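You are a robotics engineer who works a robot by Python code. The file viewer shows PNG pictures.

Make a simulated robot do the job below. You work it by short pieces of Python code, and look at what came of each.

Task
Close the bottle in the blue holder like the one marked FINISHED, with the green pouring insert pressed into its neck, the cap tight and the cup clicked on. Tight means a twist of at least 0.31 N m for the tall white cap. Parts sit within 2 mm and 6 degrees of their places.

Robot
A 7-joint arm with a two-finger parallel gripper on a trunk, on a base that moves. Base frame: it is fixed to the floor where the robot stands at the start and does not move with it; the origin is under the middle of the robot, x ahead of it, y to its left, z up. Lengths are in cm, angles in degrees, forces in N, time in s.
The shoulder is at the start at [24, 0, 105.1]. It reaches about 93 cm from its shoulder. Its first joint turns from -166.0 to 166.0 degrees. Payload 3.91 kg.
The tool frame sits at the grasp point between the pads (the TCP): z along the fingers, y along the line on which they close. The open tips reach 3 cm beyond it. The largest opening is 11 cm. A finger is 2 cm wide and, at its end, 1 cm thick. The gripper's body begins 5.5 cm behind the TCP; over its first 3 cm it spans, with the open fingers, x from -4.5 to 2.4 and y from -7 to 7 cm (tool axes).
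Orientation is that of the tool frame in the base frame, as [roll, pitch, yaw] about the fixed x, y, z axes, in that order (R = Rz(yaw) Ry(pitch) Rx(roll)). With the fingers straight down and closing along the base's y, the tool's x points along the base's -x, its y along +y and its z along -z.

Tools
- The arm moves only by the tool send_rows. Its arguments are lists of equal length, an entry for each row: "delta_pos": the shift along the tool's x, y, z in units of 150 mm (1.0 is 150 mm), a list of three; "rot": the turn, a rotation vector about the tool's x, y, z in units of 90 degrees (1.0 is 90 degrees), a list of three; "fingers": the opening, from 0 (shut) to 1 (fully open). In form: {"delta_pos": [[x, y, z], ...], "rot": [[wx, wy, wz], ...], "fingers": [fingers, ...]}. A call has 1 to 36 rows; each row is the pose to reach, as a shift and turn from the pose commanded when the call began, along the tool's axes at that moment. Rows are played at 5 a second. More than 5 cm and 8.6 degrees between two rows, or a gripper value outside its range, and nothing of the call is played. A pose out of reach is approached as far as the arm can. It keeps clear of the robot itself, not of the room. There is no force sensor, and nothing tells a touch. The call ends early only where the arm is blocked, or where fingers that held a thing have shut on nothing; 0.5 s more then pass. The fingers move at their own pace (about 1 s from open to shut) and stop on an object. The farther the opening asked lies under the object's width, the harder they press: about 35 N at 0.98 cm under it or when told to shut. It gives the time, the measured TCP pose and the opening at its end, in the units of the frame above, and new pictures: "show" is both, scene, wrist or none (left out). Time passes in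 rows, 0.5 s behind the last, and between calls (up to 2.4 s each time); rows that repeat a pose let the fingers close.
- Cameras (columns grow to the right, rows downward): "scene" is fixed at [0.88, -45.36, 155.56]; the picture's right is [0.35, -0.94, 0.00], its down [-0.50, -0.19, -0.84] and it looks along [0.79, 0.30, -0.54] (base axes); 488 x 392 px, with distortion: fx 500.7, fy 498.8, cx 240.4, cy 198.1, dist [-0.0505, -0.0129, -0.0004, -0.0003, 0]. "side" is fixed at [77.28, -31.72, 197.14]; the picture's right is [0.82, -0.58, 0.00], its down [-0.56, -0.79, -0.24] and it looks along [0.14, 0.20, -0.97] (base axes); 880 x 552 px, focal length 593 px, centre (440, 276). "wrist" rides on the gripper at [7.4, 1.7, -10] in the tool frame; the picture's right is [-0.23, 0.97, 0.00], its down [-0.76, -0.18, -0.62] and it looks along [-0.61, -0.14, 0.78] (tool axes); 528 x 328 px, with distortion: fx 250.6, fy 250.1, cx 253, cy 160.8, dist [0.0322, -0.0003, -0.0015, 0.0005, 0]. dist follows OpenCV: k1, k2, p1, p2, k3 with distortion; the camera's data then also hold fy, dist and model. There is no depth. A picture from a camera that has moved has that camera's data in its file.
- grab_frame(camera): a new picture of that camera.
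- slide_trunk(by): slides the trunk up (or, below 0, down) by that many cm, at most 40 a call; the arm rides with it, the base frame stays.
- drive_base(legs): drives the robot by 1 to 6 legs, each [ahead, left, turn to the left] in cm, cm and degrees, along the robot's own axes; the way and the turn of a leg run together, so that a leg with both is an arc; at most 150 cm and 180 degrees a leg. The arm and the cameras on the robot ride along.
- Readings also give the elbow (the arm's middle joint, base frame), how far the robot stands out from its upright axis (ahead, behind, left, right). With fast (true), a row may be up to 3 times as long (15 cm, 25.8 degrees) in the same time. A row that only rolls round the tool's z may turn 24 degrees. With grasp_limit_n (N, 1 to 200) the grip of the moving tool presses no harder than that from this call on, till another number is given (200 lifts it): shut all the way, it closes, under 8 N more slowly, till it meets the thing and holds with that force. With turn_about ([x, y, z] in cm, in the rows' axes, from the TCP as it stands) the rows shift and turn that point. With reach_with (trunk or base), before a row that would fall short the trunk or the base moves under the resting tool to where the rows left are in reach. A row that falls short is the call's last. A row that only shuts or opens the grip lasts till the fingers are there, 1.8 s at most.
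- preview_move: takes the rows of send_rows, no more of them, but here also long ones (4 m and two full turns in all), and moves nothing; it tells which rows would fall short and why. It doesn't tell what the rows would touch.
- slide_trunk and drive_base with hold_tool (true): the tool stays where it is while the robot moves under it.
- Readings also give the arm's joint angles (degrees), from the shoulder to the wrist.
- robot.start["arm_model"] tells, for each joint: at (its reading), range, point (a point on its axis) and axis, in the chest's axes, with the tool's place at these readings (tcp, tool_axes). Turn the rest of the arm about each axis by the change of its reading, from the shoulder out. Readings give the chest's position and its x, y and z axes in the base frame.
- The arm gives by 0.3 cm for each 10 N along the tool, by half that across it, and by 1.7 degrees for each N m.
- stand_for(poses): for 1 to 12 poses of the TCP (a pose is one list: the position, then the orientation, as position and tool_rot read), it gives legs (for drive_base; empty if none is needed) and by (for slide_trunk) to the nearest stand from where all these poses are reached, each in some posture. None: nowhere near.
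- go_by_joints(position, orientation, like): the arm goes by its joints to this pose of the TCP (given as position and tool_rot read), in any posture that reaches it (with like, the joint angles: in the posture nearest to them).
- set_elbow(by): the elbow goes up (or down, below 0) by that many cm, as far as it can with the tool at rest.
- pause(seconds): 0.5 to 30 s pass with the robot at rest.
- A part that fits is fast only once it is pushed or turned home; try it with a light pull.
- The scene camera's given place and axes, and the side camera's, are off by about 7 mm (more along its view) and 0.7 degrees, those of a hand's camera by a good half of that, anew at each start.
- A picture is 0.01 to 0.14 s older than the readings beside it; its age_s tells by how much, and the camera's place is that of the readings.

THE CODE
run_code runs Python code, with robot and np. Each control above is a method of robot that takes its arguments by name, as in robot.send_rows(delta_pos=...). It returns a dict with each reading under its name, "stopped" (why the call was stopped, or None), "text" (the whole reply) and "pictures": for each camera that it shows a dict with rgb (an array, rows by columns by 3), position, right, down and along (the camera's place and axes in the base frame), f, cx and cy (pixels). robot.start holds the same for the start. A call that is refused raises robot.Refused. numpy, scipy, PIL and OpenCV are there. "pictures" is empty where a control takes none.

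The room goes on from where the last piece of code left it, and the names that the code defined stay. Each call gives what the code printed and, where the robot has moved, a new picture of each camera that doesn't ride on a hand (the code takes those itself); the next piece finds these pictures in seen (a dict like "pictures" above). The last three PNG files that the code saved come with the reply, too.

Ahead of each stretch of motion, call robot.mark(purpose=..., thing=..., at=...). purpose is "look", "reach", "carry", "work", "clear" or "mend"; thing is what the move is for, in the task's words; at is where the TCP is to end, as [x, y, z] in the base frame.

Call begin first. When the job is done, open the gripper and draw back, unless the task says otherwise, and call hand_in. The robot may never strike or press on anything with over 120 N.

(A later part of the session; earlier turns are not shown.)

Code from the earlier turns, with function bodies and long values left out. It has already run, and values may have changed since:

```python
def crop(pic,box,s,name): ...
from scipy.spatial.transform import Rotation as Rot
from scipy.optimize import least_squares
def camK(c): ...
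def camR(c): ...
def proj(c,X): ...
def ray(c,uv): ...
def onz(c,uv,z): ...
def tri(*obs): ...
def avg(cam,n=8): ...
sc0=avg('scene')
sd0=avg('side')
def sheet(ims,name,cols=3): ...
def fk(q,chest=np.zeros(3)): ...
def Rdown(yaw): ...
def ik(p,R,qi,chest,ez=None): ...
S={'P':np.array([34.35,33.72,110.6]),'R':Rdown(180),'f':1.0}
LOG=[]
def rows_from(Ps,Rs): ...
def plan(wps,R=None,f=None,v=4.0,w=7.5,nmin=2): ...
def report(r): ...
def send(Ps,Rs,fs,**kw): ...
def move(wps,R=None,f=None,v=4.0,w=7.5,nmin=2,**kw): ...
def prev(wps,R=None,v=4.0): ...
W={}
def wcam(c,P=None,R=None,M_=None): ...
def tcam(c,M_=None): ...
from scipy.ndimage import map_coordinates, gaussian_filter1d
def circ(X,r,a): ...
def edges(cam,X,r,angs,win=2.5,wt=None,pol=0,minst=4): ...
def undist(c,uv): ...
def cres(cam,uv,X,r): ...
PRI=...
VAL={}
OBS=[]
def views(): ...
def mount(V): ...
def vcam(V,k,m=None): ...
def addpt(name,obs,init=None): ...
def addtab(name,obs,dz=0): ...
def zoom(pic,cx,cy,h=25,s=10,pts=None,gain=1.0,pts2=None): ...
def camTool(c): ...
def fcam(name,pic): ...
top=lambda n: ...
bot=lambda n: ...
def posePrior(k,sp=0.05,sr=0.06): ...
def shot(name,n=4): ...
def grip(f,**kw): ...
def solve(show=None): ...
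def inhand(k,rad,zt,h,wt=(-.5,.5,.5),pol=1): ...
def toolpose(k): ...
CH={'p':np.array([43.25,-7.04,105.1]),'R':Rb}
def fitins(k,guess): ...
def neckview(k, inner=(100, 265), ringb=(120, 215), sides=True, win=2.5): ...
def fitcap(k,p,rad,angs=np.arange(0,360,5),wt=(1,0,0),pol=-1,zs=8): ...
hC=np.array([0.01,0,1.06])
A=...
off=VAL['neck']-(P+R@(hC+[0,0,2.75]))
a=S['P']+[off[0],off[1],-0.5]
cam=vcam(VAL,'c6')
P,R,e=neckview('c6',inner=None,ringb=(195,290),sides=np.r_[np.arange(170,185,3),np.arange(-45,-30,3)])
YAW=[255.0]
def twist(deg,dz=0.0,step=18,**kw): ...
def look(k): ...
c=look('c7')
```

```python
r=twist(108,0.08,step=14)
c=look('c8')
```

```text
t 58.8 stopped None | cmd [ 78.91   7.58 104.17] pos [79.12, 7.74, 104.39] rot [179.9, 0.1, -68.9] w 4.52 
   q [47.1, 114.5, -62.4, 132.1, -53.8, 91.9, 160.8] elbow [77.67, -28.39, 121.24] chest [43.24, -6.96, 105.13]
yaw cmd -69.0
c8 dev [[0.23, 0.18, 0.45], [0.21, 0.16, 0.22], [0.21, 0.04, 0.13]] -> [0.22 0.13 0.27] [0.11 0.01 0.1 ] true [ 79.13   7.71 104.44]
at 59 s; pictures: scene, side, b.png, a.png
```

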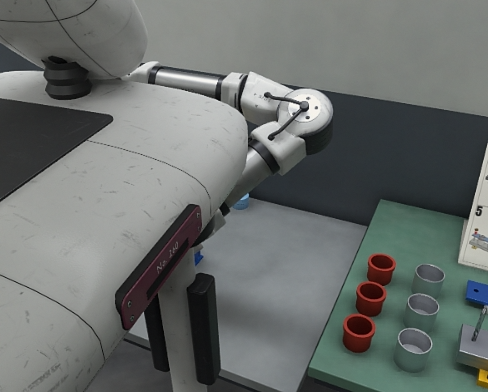

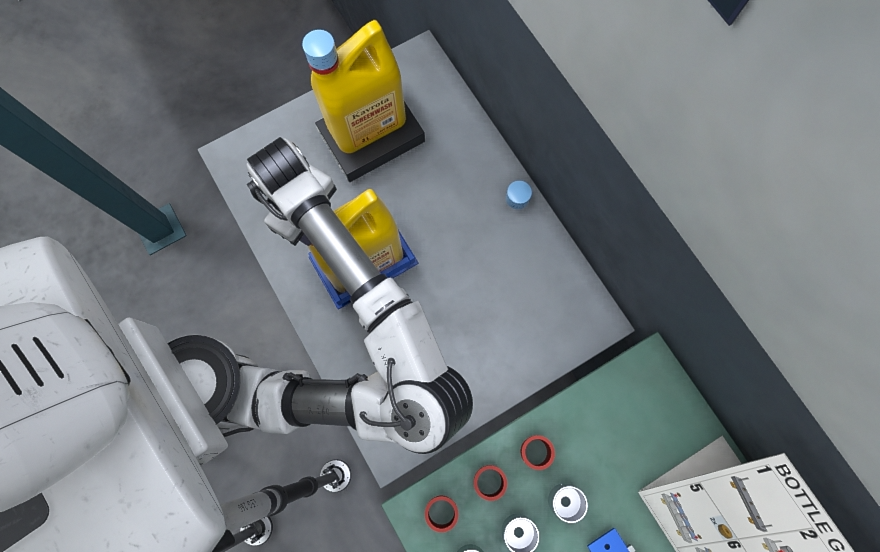

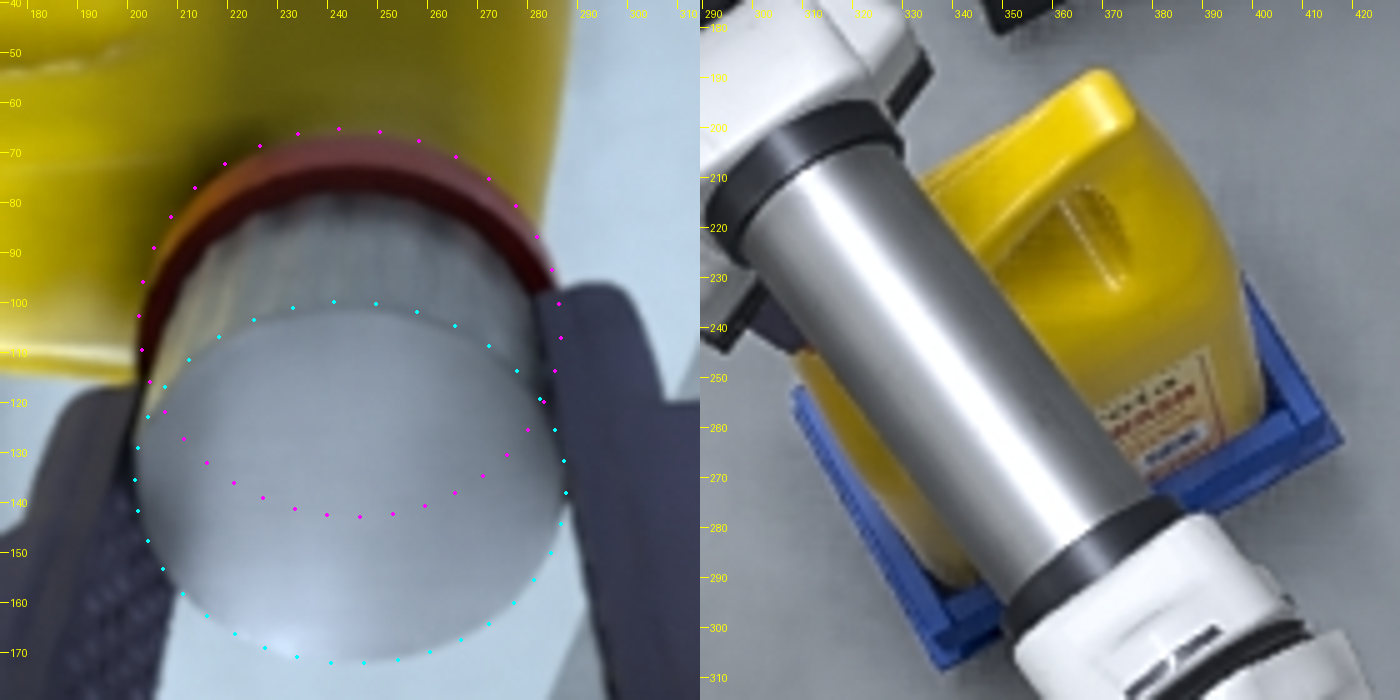

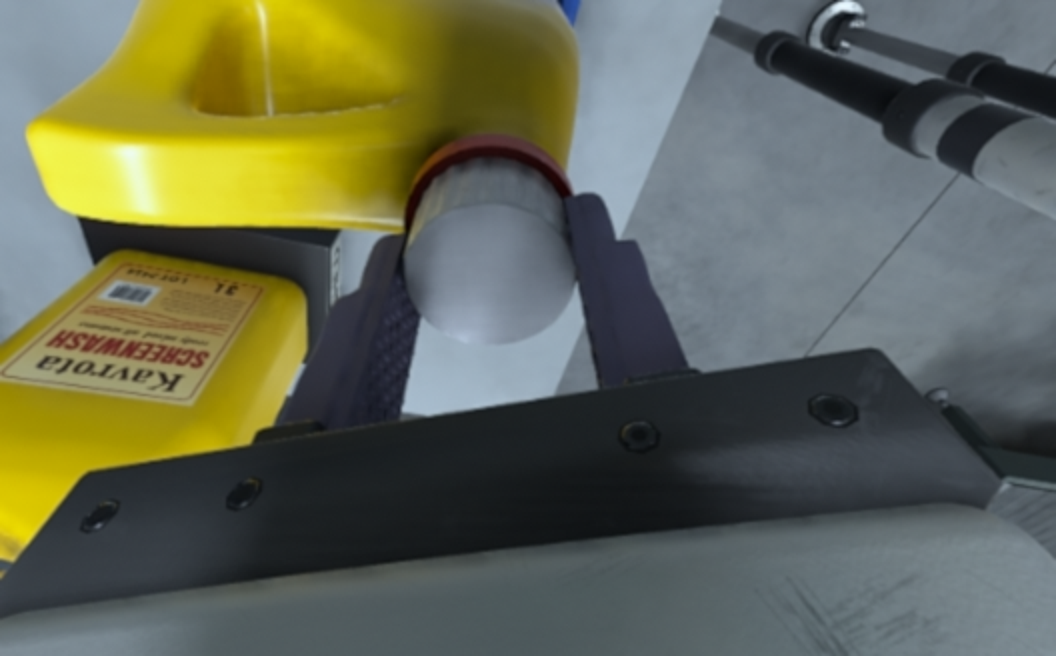

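```python
r=grip(0.54)
r=twist(-300,-0.1,step=23.5)
r=grip(0.0,grasp_limit_n=15)
c=look('c9')
r=twist(72,0.1,step=12)
c=look('c10')
```

```text
t 59.3 stopped None | cmd [ 78.91   7.58 104.17] pos [79.07, 7.48, 104.14] rot [179.9, 0.1, -69.0] w 6.0 
   q [47.2, 114.3, -62.7, 132.4, -54.1, 91.7, 160.8] elbow [77.48, -28.81, 120.83] chest [43.29, -6.99, 105.1]
t 62.5 stopped None | cmd [ 78.91   7.58 104.27] pos [79.3, 7.63, 104.37] rot [179.8, 0.1, -128.8] w 6.0 
   q [40.6, 103.6, -59.0, 131.9, -58.5, 102.3, -132.5] elbow [81.67, -27.6, 115.45] chest [43.24, -7.04, 105.11]
yaw cmd 231.0
t 63.9 stopped None | cmd [ 78.91   7.58 104.27] pos [79.25, 7.65, 104.4] rot [179.8, 0.1, -128.8] w 4.49 
   q [40.6, 103.6, -59.0, 131.9, -58.5, 102.3, -132.5] elbow [81.67, -27.6, 115.45] chest [43.2, -7.01, 105.12]
c9 dev [[0.28, 0.18, 0.1], [0.34, 0.07, 0.13], [0.28, 0.08, 0.07]] -> [0.3  0.11 0.1 ] [0.18 0.01 0.23] true [ 79.21   7.69 104.37]
t 65.7 stopped None | cmd [ 78.91   7.58 104.17] pos [79.21, 7.6, 104.25] rot [179.8, -0.1, 158.7] w 4.49 
   q [45.5, 111.5, -61.7, 132.1, -55.3, 94.5, -65.1] elbow [78.58, -28.16, 119.68] chest [43.22, -7.07, 105.1]
yaw cmd 159.0
c10 dev [[0.29, -0.12, 0.17], [0.3, 0.02, 0.08], [0.28, 0.04, 0.07]] -> [ 0.29 -0.02  0.11] [ 0.15 -0.08 -0.29] true [ 79.2    7.56 104.28]
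at 66 s; pictures: scene, side, b.png, a.png
```

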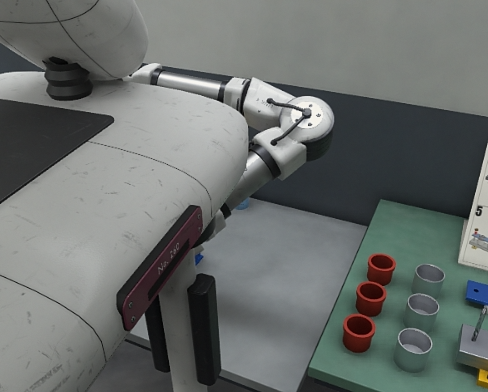

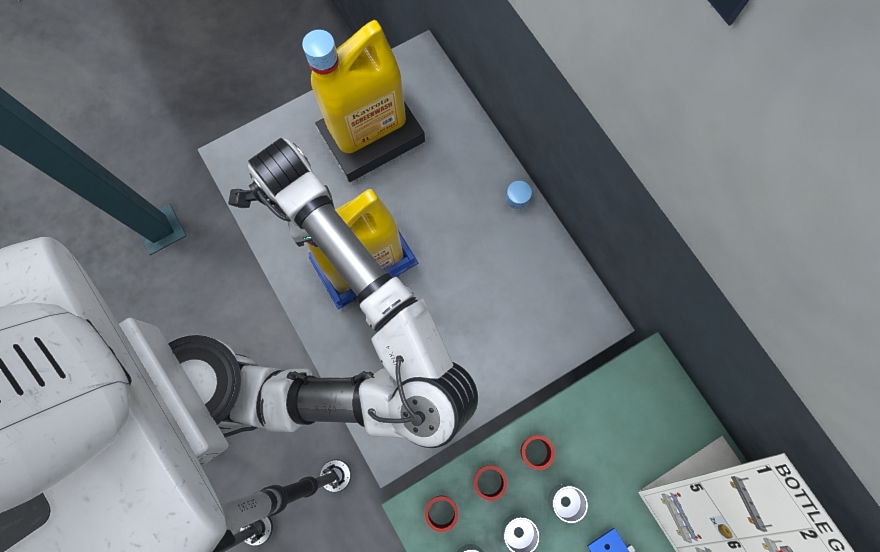

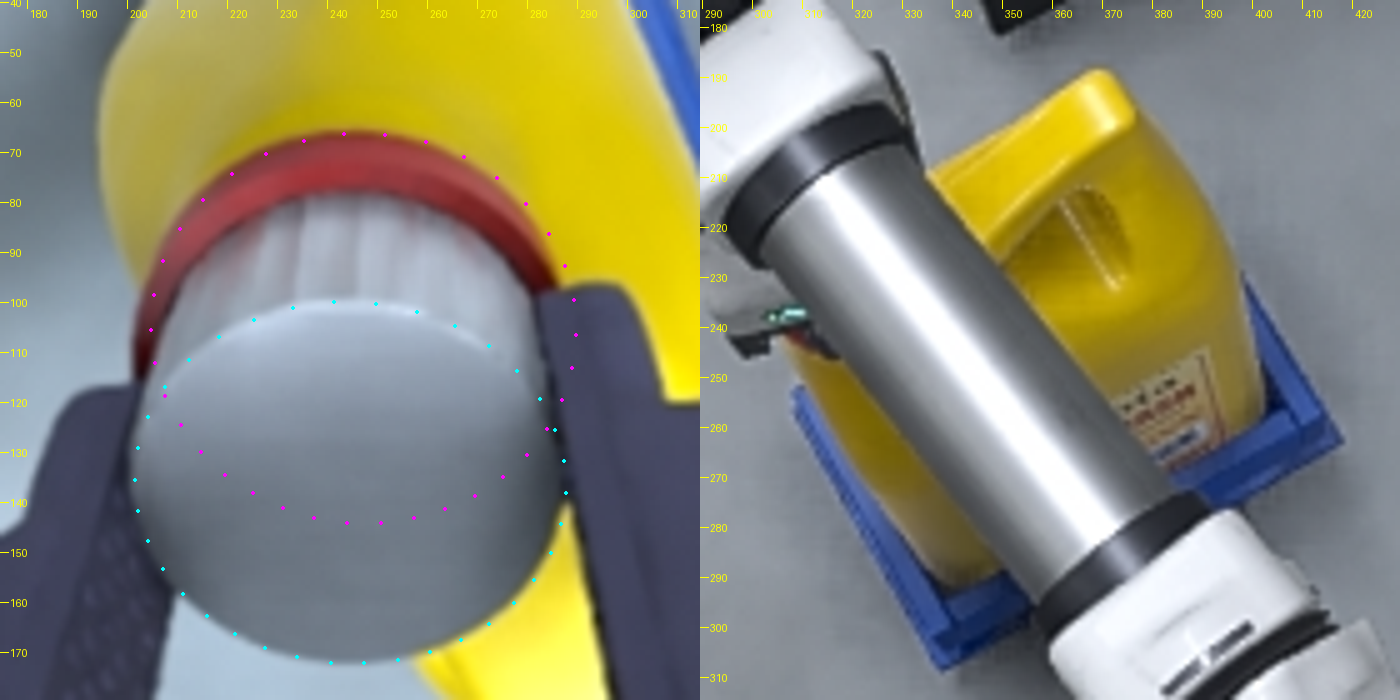

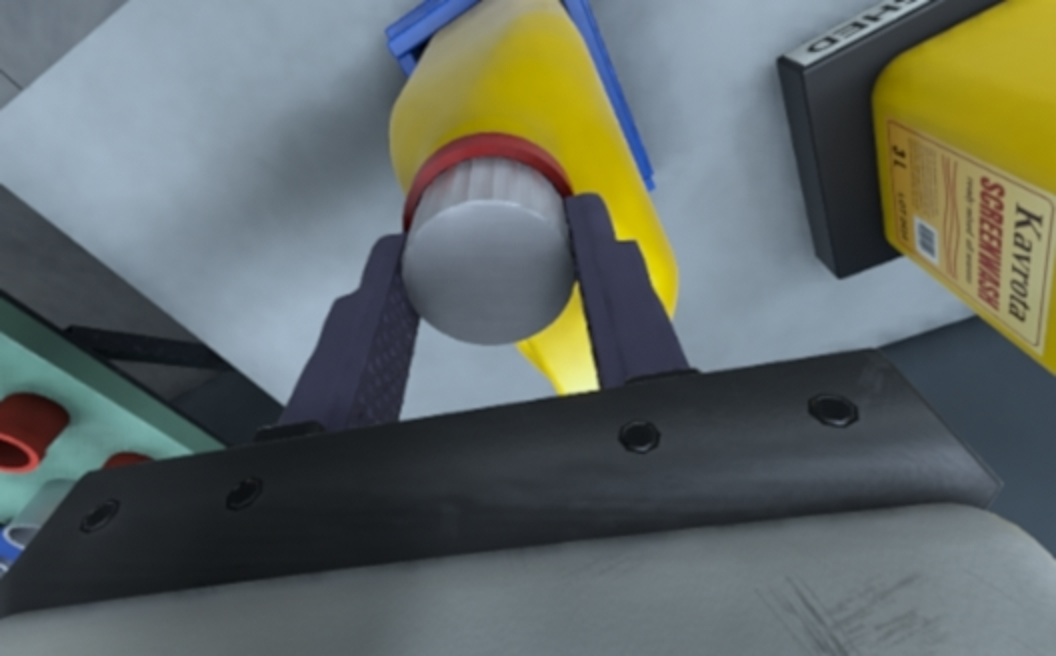

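```python
r=twist(72,0.08,step=12)
c=look('c11')
```

```text
t 67.8 stopped None | cmd [ 78.91   7.58 104.09] pos [79.13, 7.53, 104.16] rot [-179.9, -0.1, 87.7] w 4.43 
   q [44.6, 110.2, -61.5, 132.1, -55.8, 95.7, 7.0] elbow [79.25, -28.18, 119.1] chest [43.21, -7.03, 105.12]
yaw cmd 87.0
c11 dev [[0.16, -0.09, 0.18], [0.22, -0.05, 0.07], [0.24, 0.08, 0.06]] -> [ 0.21 -0.02  0.1 ] [0.   0.12 0.64] true [ 79.12   7.56 104.19]
at 68 s; pictures: scene, side, b.png, a.png
```

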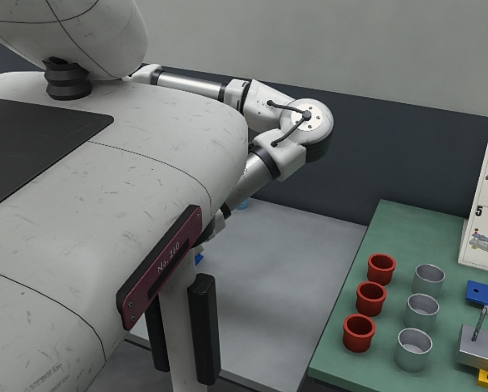

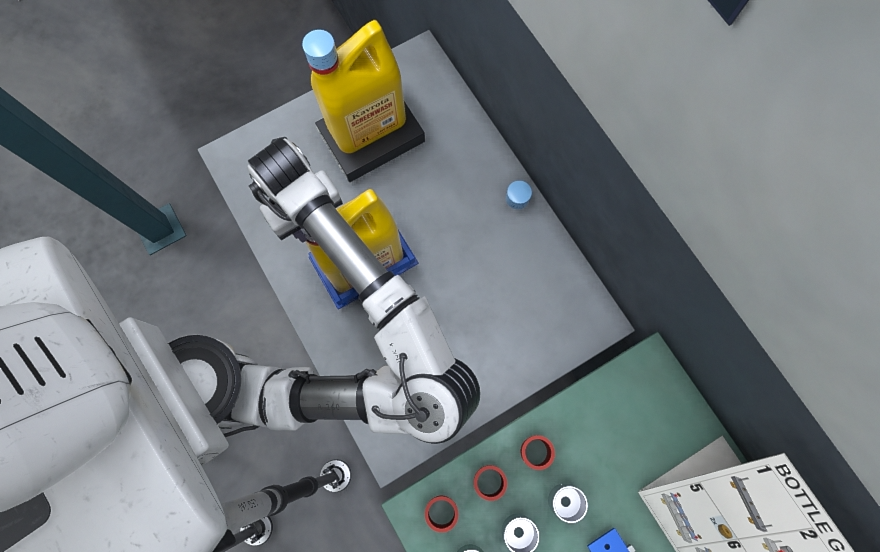

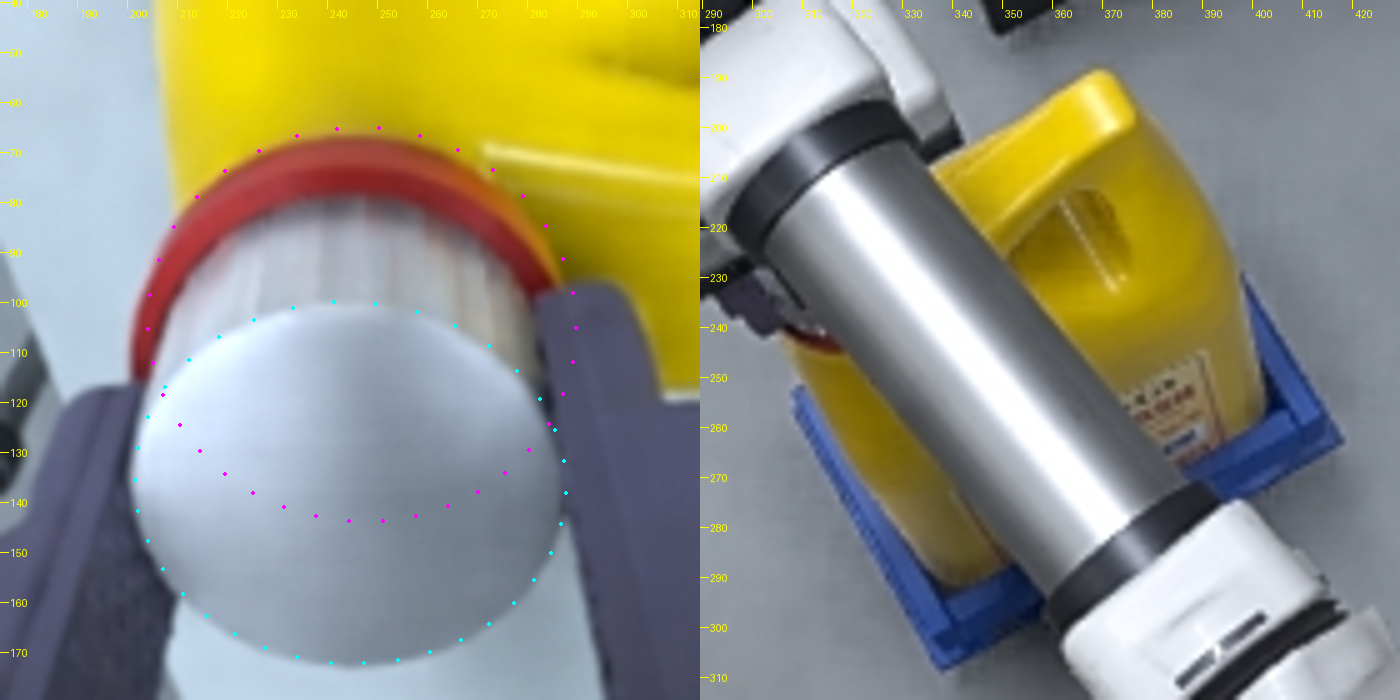

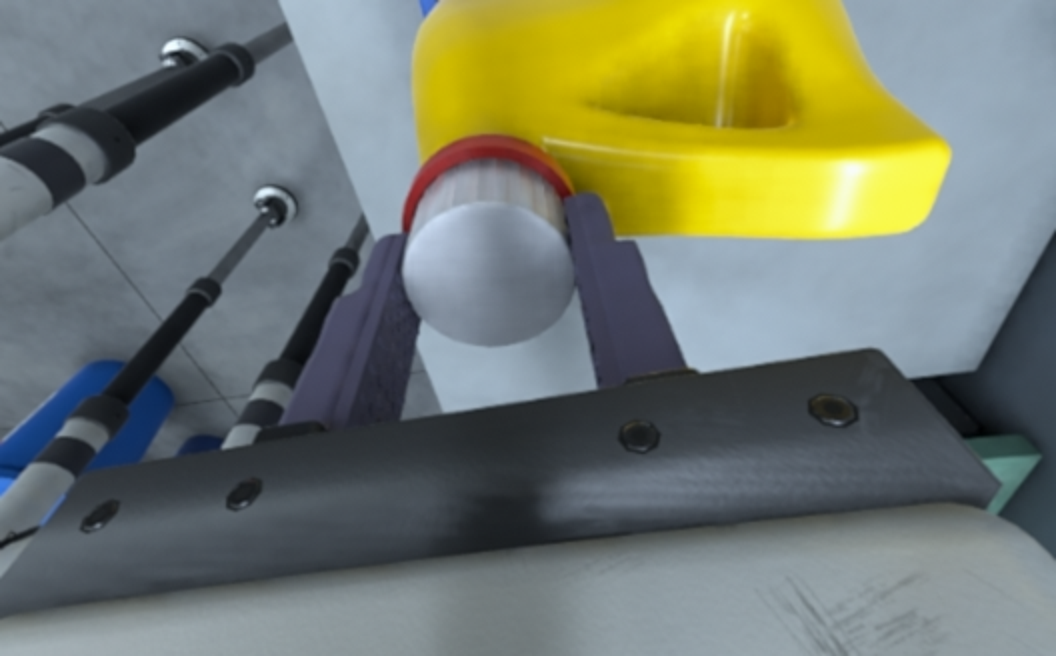

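```python
r=twist(20,0.0,step=5,grasp_limit_n=24)
c=look('c12')
```

```text
t 69.3 stopped None | cmd [ 78.91   7.58 104.09] pos [79.13, 7.49, 104.19] rot [-179.9, 0.1, 68.4] w 4.49 
   q [45.3, 111.4, -61.9, 132.1, -55.2, 94.8, 25.4] elbow [78.63, -28.19, 119.69] chest [43.31, -7.22, 104.93]
yaw cmd 67.0
c12 dev [[0.12, -0.06, 0.27], [0.22, -0.09, 0.1], [0.23, -0.02, 0.04]] -> [ 0.19 -0.06  0.14] [-0.17  0.19  1.39] true [ 79.1    7.52 104.23]
at 69 s; pictures: scene, side, b.png, a.png
```

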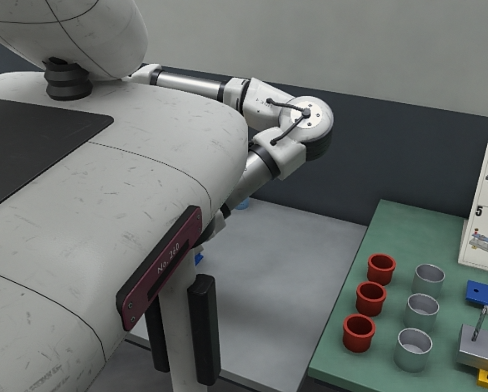

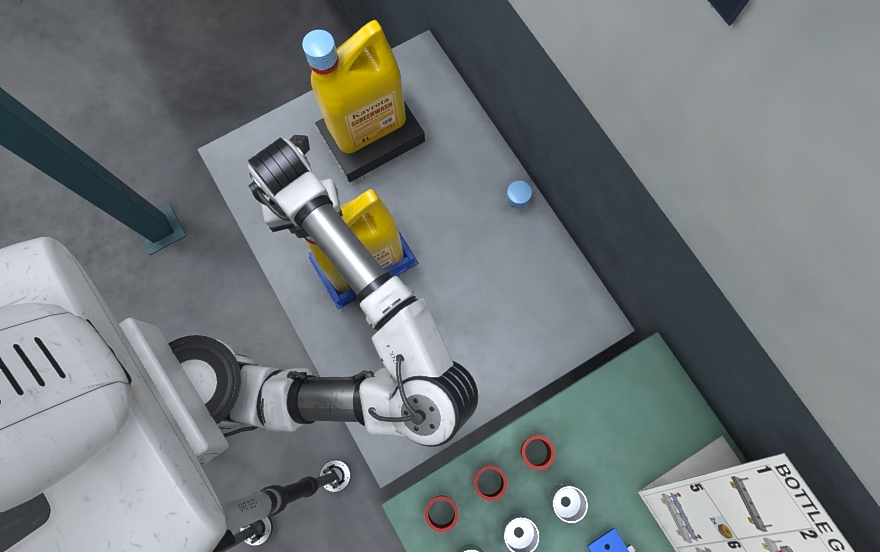

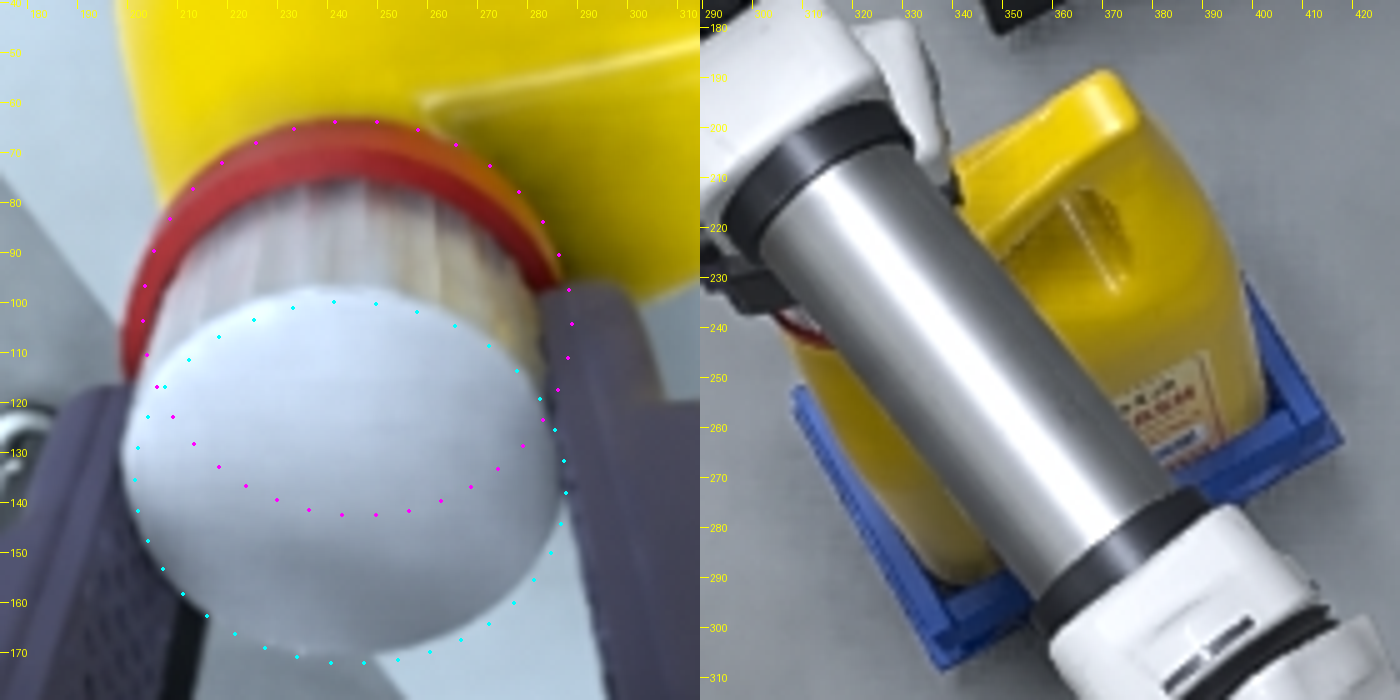

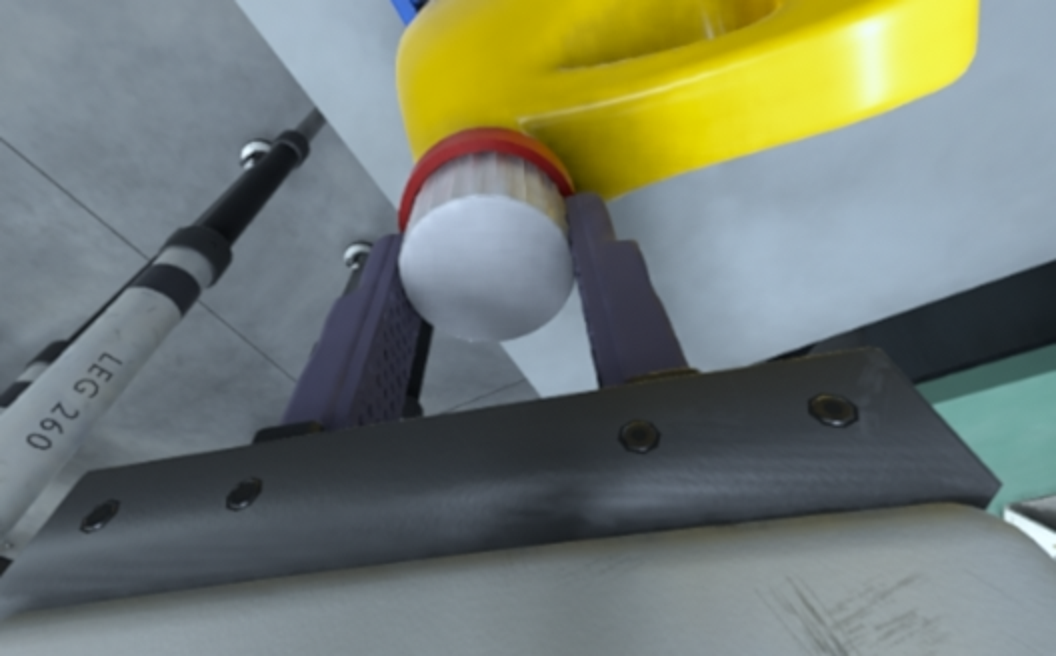

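```python
cs=vcam(VAL,'side');cc=vcam(VAL,'scene')
def plane(cam,uvs):
    v=undist(cam,uvs)@camR(cam);v/=np.linalg.norm(v,axis=1)[:,None];n=np.linalg.svd(v)[2][-1];return n,n@cam['position']
g=sd0['rgb'].mean(2);uv1=[]
for v in range(10,430,20):
    u0=int(509+v*0.73);d=gaussian_filter1d(g[v,u0-25:u0+25],1,order=1);k=d.argmax();uv1.append((u0-25+k+0.5*(d[k-1]-d[k+1])/(d[k-1]-2*d[k]+d[k+1]),v))
g=sc0['rgb'].mean(2);uv2=[]
for u in range(10,480,20):
    v0=int(43+u*0.152);d=-gaussian_filter1d(g[v0-15:v0+15,u],1,order=1);k=d.argmax();uv2.append((u,v0-15+k+0.5*(d[k-1]-d[k+1])/(d[k-1]-2*d[k]+d[k+1])))
n1,d1=plane(cs,uv1);n2,d2=plane(cc,uv2)
for y in(-20,-0.6,20): print('wall',np.linalg.solve([n1,n2,[0,1,0]],[d1,d2,y]))
print('table back',VAL['tBR'],onz(cs,(429,30),72),'cup',VAL['cup'],VAL['cupd'])
q=np.array(LOG[-1][2]['joint angles']);q[6]=-100
for p in[[100,-3,105],[115,-1.5,90],[120.3,-.6,82],[120.3,-.6,76]]:
    q,e=ik(np.array(p),Rdown(175.5),q,CH['p']);print(p,q,round(e,2),fk(q,CH['p'])[2][3])
```

```text
wall [124.64 -20.   109.87]
wall [126.23  -0.6  109.88]
wall [127.92  20.   109.88]
table back [122.41 -38.81] [129.29  46.4   72.  ] cup [120.29  -0.61  75.54] [2.68 2.7 ]
[100, -3, 105] [  49.34  108.85  -74.57  101.16  -68.16  100.63 -119.05] 0.0 [ 77.86 -30.48 117.57]
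[115, -1.5, 90] [  31.27   96.68  -90.61   72.54  -83.44   91.42 -134.18] 0.0 [ 85.68 -22.63 109.2 ]
[120.3, -0.6, 82] [  21.32   89.92  -94.65   53.84  -87.32   86.2  -143.07] 0.0 [ 88.09 -16.9  104.71]
[120.3, -0.6, 76] [  20.32   85.26  -96.83   51.64  -89.49   81.71 -143.94] 0.0 [ 88.11 -16.25 101.66]
at 69 s; pictures: none, as the robot has not moved
```

```python
RK=Rot.from_euler('z',-4.7,degrees=True).as_matrix()@Rot.from_euler('y',-7,degrees=True).as_matrix()@Rdown(180)
print(RK[:,2])
cu=VAL['cup']
wp=[[79.8,7.2,107.5],[90,2,109],[106,-1,103],[117.5,-0.6,90],[119.6,-0.55,81.5]]
Ps,Rs,fs=plan(wp,R=RK,f=0.67,v=3.6);n=len(Ps);rv=Rot.from_matrix(S['R'].T@RK).as_rotvec()
m=n-3;wt=np.r_[np.minimum(1,np.minimum((np.arange(m)+1)/2,(m-np.arange(m))/2)),np.zeros(3)];s=np.cumsum(wt)/wt.sum()
print(n,np.degrees(np.linalg.norm(rv))*wt.max()/wt.sum())
Rs=[S['R']@Rot.from_rotvec(rv*x).as_matrix() for x in s];dp,rvv=rows_from(Ps,Rs)
t=robot.preview_move(delta_pos=dp,rot=rvv,fingers=fs)['text'];print(t)
if 'every row' in t and np.degrees(np.linalg.norm(rv))*wt.max()/wt.sum()<8.5:
    robot.mark(purpose='clear',thing='tall white cap',at=[79.2,7.65,104.2])
    r=grip(0.67);shot('c13')
    robot.mark(purpose='reach',thing='cup',at=[cu[0]-0.2,cu[1],75.8])
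    r=send(Ps,Rs,fs)
    c=shot('k1');cam=vcam(VAL,'k1');crop(c,(0,0,528,328),2,'a.png')
    sd4=avg('side');cs=fcam('side',sd4);X=VAL['neck']
    sheet([zoom(c,*proj(cam,cu-[0,0,1.5])[0],h=56,s=6,pts=proj(cam,circ(cu,2.68,A))),zoom(cs,316,228,h=21,s=16,pts=proj(cs,circ(X+[0,0,1.0],2.27,A)),pts2=proj(cs,circ(VAL['ring3'],2.68,np.arange(190,350,15))))],'b.png',2)
```

```text
[ 0.12 -0.01 -0.99]
19 7.2302906778922615
every row is in reach
t 70.0 stopped None | cmd [ 78.91   7.58 104.09] pos [79.17, 7.71, 104.06] rot [-179.8, 0.2, 66.9] w 7.39 
   q [45.3, 111.8, -62.2, 132.0, -55.3, 94.4, 26.7] elbow [78.5, -28.53, 119.72] chest [43.34, -7.21, 104.92]
c13 dev [[0.23, 0.02, 0.09], [0.26, 0.13, -0.03], [0.34, 0.08, -0.01]] -> [0.28 0.08 0.02] [-0.22  0.21 -0.12] true [ 79.19   7.66 104.11]
t 74.2 stopped None | cmd [119.6   -0.55  81.5 ] pos [119.78, -0.62, 81.5] rot [-179.7, 6.9, 175.6] w 7.39 
   q [26.5, 88.1, -92.5, 64.8, -95.5, 82.2, -136.6] elbow [87.01, -20.12, 103.7] chest [43.34, -7.17, 105.1]
k1 dev [[0.28, -0.11, 0.06], [0.18, -0.07, 0.0], [0.19, -0.0, -0.12]] -> [ 0.22 -0.06 -0.02] [-0.32  0.17  0.21] true [119.82  -0.61  81.48]
at 74 s; pictures: scene, side, a.png, b.png
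```

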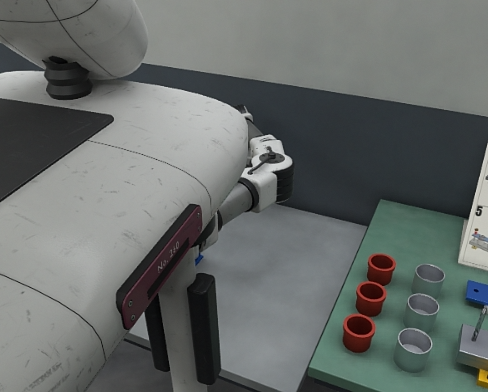

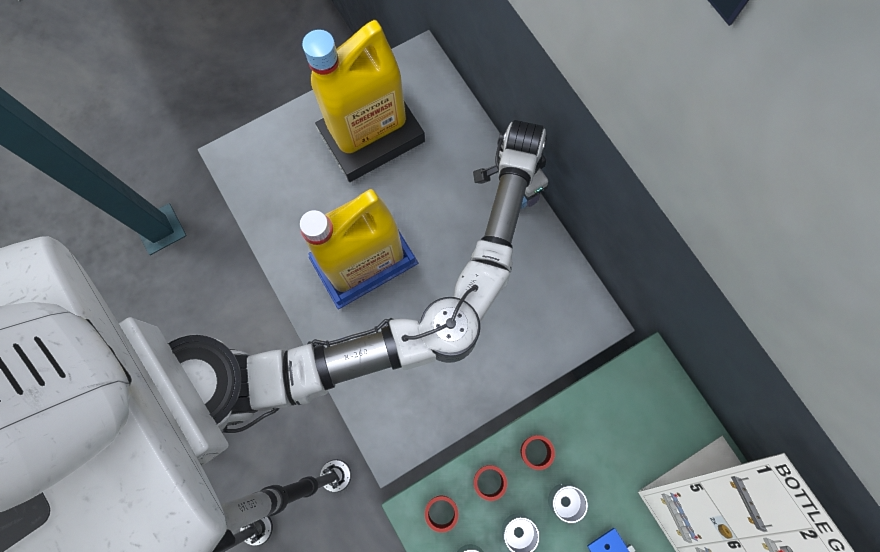

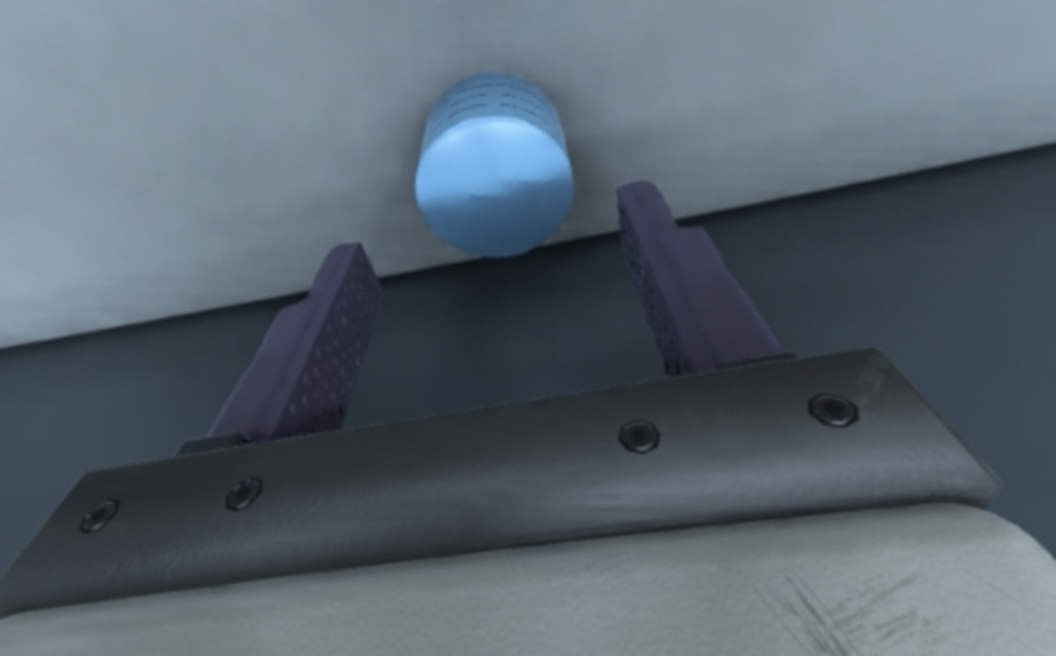

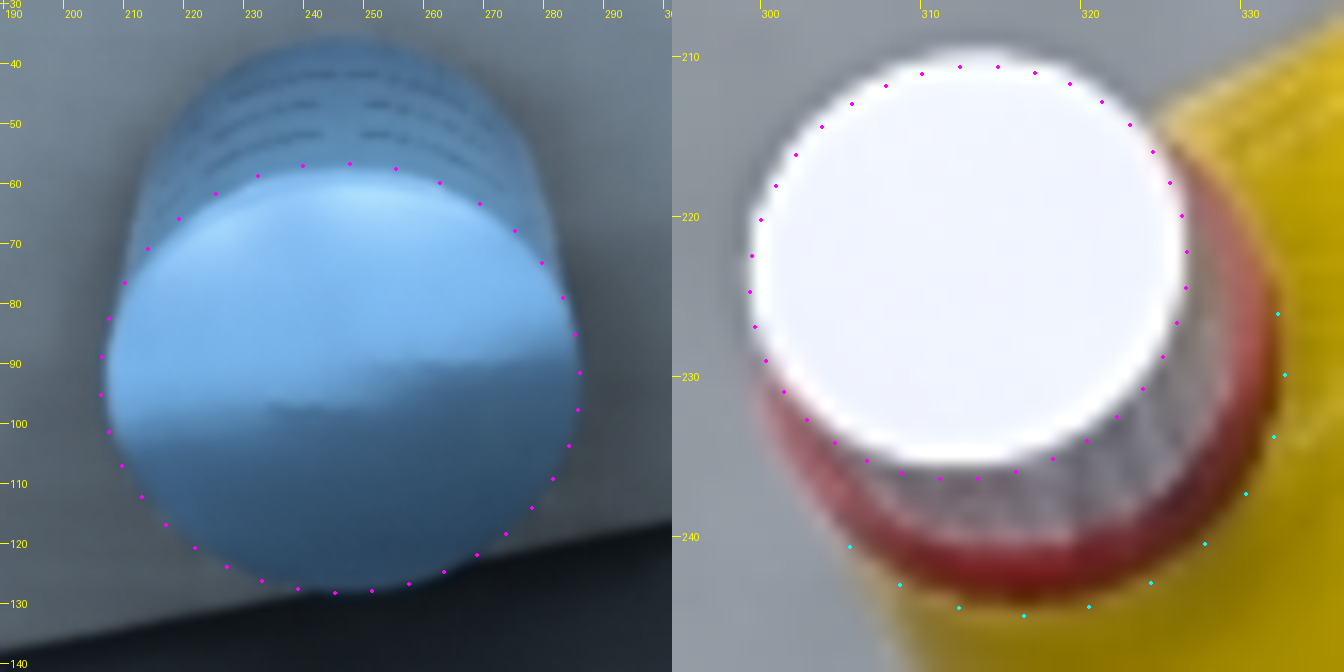

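```python
PRI['cupn']=(np.array([2.65,2.65]),0.1)
def cupobs(k):
    cam=vcam(VAL,k);cu=VAL['cup']
    e=edges(cam,cu,2.65,np.arange(0,360,6),win=3,wt=(0,0,1),pol=-1,minst=3);OBS.append((k,e,lambda V:(V['cup'],V['cupn'][0])))
    e2=edges(cam,[cu[0],cu[1],VAL['tab'][0]],2.65,np.arange(115,215,5),win=3,wt=(-1,0,1),pol=-1,minst=2);OBS.append((k,e2,lambda V:(np.r_[V['cup'][:2],V['tab']],V['cupn'][1])))
    return np.r_[e,e2]
e=cupobs('k1');ims=[zoom(W['k1'],246,84,h=56,s=6,pts2=e)]
solve(['mt','mr','tab','cup','cupn','dp_k1'])
cu=VAL['cup'];g=np.array([cu[0],cu[1],74.25])-1.6*RK[:,2];print(g)
r=move([g-VAL['dp_k1']*[1,0.5,0]],f=0.63,v=2)
c=shot('k2');P,R=toolpose('k2');print('cup axis rel',cu-P)
cam=vcam(VAL,'k2')
ims.append(zoom(c,246,130,h=67,s=5,pts=proj(cam,circ(cu,VAL['cupn'][0],A))));sheet(ims,'a.png',2)
```

```text
..1; i1 0.06; i1 0.1; i0 0.32; side 0.16; scene 0.17; n1 0.31; i0 0.33; i2 0.13; i3 0.1; i4 0.09; i4 0.11; i4 0.23; c1 0.39; c2 0.36; k1 0.65; k1 0.11; 
mt [-0.26  0.31 -0.04] +- [0.04 0.02 0.08]
mr [0.21 0.08 0.35] +- [0.05 0.06 0.05]
tab [71.98] +- [0.09]
cup [120.3   -0.6   75.53] +- [0.07 0.03 0.11]
cupn [2.65 2.64] +- [0.02 0.04]
dp_k1 [ 0.2  -0.08 -0.02] +- [0.04 0.04 0.05]

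[120.11  -0.58  75.84]
t 75.6 stopped None | cmd [119.91  -0.54  75.84] pos [119.99, -0.63, 75.85] rot [-179.7, 6.8, 175.6] w 6.97 
   q [25.1, 83.9, -95.2, 61.8, -97.8, 77.7, -137.5] elbow [87.34, -19.19, 100.97] chest [43.34, -7.17, 105.1]
k2 dev [[0.27, 0.04, 0.04], [0.08, -0.09, 0.01], [0.19, 0.1, -0.13]] -> [ 0.18  0.02 -0.03] [-0.32  0.16  0.25] true [120.09  -0.53  75.81]
cup axis rel [ 0.22 -0.07 -0.28]
at 76 s; pictures: scene, side, a.png
```

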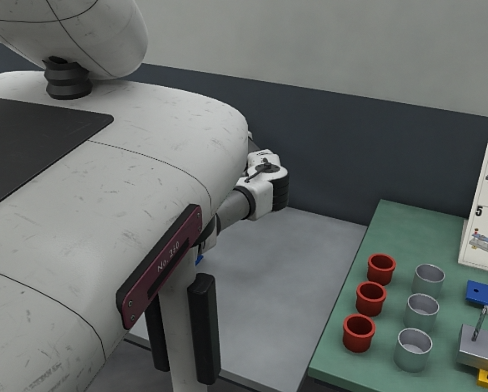

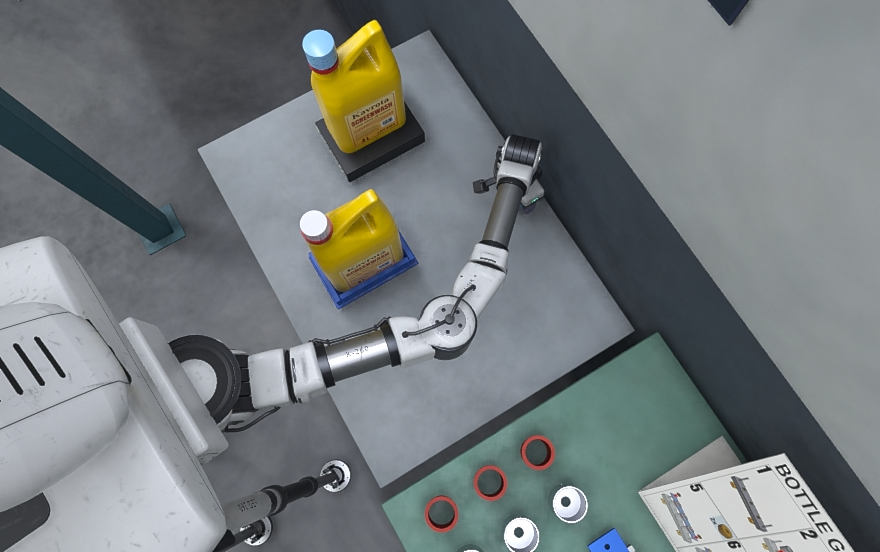

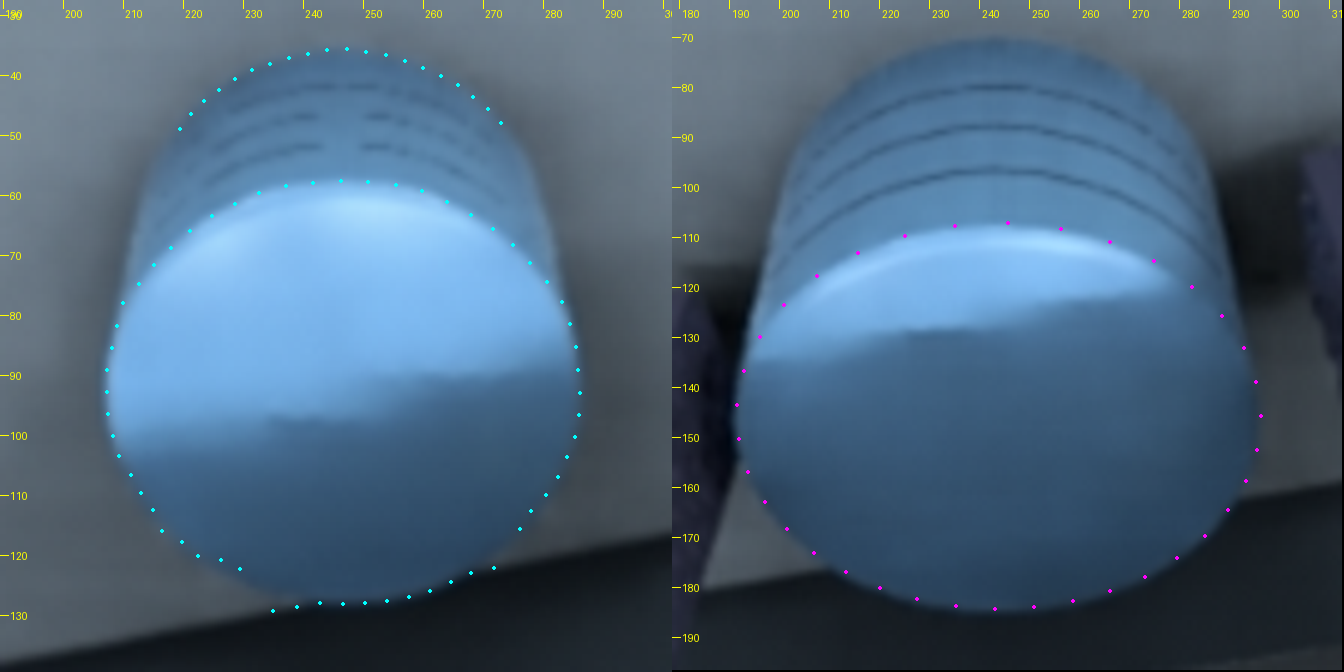

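```python
r=grip(0.0,grasp_limit_n=7.5)
c=shot('k3');P3,R3=toolpose('k3')
def fitcup(k,guess,Rv=None):
    # cup top centre relative to the TCP, in base axes as at the moment of the grip
    cam=wcam(W[k],np.zeros(3),R3);p=np.array(guess,float);z=p[2];H=VAL['cup'][2]-VAL['tab'][0]
    for win in(3,1.8):
        e=np.r_[edges(cam,p,2.65,np.arange(-75,45,5),win=win,wt=(-1,0,1),pol=-1,minst=3),edges(cam,p,2.65,np.arange(115,215,5),win=win,wt=(0,1,0),pol=0,minst=3)]
        e2=edges(cam,p-[0,0,H],2.65,np.arange(110,220,5),win=win,wt=(-1,0,1),pol=-1,minst=2)
        s=least_squares(lambda p:np.r_[cres(cam,e,p,2.65),cres(cam,e2,p-[0,0,H],2.65),10*(p[2]-z)],p,loss='soft_l1',f_scale=.3);p=s.x
    print(k,'cup top rel TCP',p,s.fun.std().round(2),len(e),len(e2));return p,np.r_[e,e2]
pK,e=fitcup('k3',[0.22,0,-0.28]);ims=[zoom(c,246,130,h=67,s=5,pts2=e)]
cs=fcam('side',sd4);X=VAL['neck']+[0.05,0.12,1.0]
e=edges(cs,X,2.28,np.arange(0,360,10),win=2,wt=(0,0,1),pol=-1)
s=least_squares(lambda p:cres(cs,e,np.r_[p[:2],X[2]],p[2]),np.r_[X[:2],2.28],loss='soft_l1',f_scale=.2);print('cap',s.x);capX=np.r_[s.x[:2],X[2]]
if 5.1<r['gripper_width']<5.5:
    g=np.r_[capX[:2]-pK[:2]-[0.36,0.16],108.2]
    wp=[[119.2,-0.5,81],[110,0,99],[97,2.5,110],[84,6.5,110.3],g]
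    if 'every row' in prev(wp):
        robot.mark(purpose='carry',thing='cup',at=[capX[0]-0.2,capX[1],105])
        r=move(wp,grasp_limit_n=20)
        c=shot('k4');cam=vcam(VAL,'k4');p,e=fitcup('k4',pK)
        ims.append(zoom(c,246,105,h=84,s=4,pts2=e,pts=proj(cam,circ(np.r_[capX[:2],VAL['ring3'][2]],2.68,A))))
        crop(c,(0,0,528,328),2,'b.png')
sheet(ims,'a.png',2)
```

```text
t 77.1 stopped None | cmd [119.91  -0.54  75.84] pos [119.99, -0.63, 75.84] rot [-179.7, 6.8, 175.6] w 5.27 
   q [25.1, 83.9, -95.2, 61.8, -97.8, 77.7, -137.4] elbow [87.34, -19.19, 100.97] chest [43.34, -7.17, 105.1]
k3 dev [[0.28, 0.04, 0.05], [0.08, -0.09, 0.0], [0.19, 0.1, -0.13]] -> [ 0.18  0.02 -0.03] [-0.31  0.16  0.21] true [120.09  -0.53  75.81]
k3 cup top rel TCP [ 0.23 -0.02 -0.26] 0.17 43 22
cap [79.29  7.81  2.28]
18 every row is in reach
t 81.1 stopped None | cmd [ 78.69   7.67 108.2 ] pos [78.9, 7.54, 108.18] rot [-180.0, 6.9, 175.5] w 5.26 
   q [45.6, 114.6, -55.0, 131.3, -55.5, 98.1, -80.1] elbow [78.05, -27.85, 121.93] chest [43.22, -7.09, 105.06]
k4 dev [[0.28, -0.05, -0.05], [0.21, -0.13, -0.02], [0.26, -0.12, -0.14]] -> [ 0.25 -0.1  -0.07] [-0.1  -0.04  0.15] true [ 78.94   7.57 108.13]
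k4 cup top rel TCP [ 0.22 -0.01 -0.25] 0.45 34 22
at 81 s; pictures: scene, side, b.png, a.png
```

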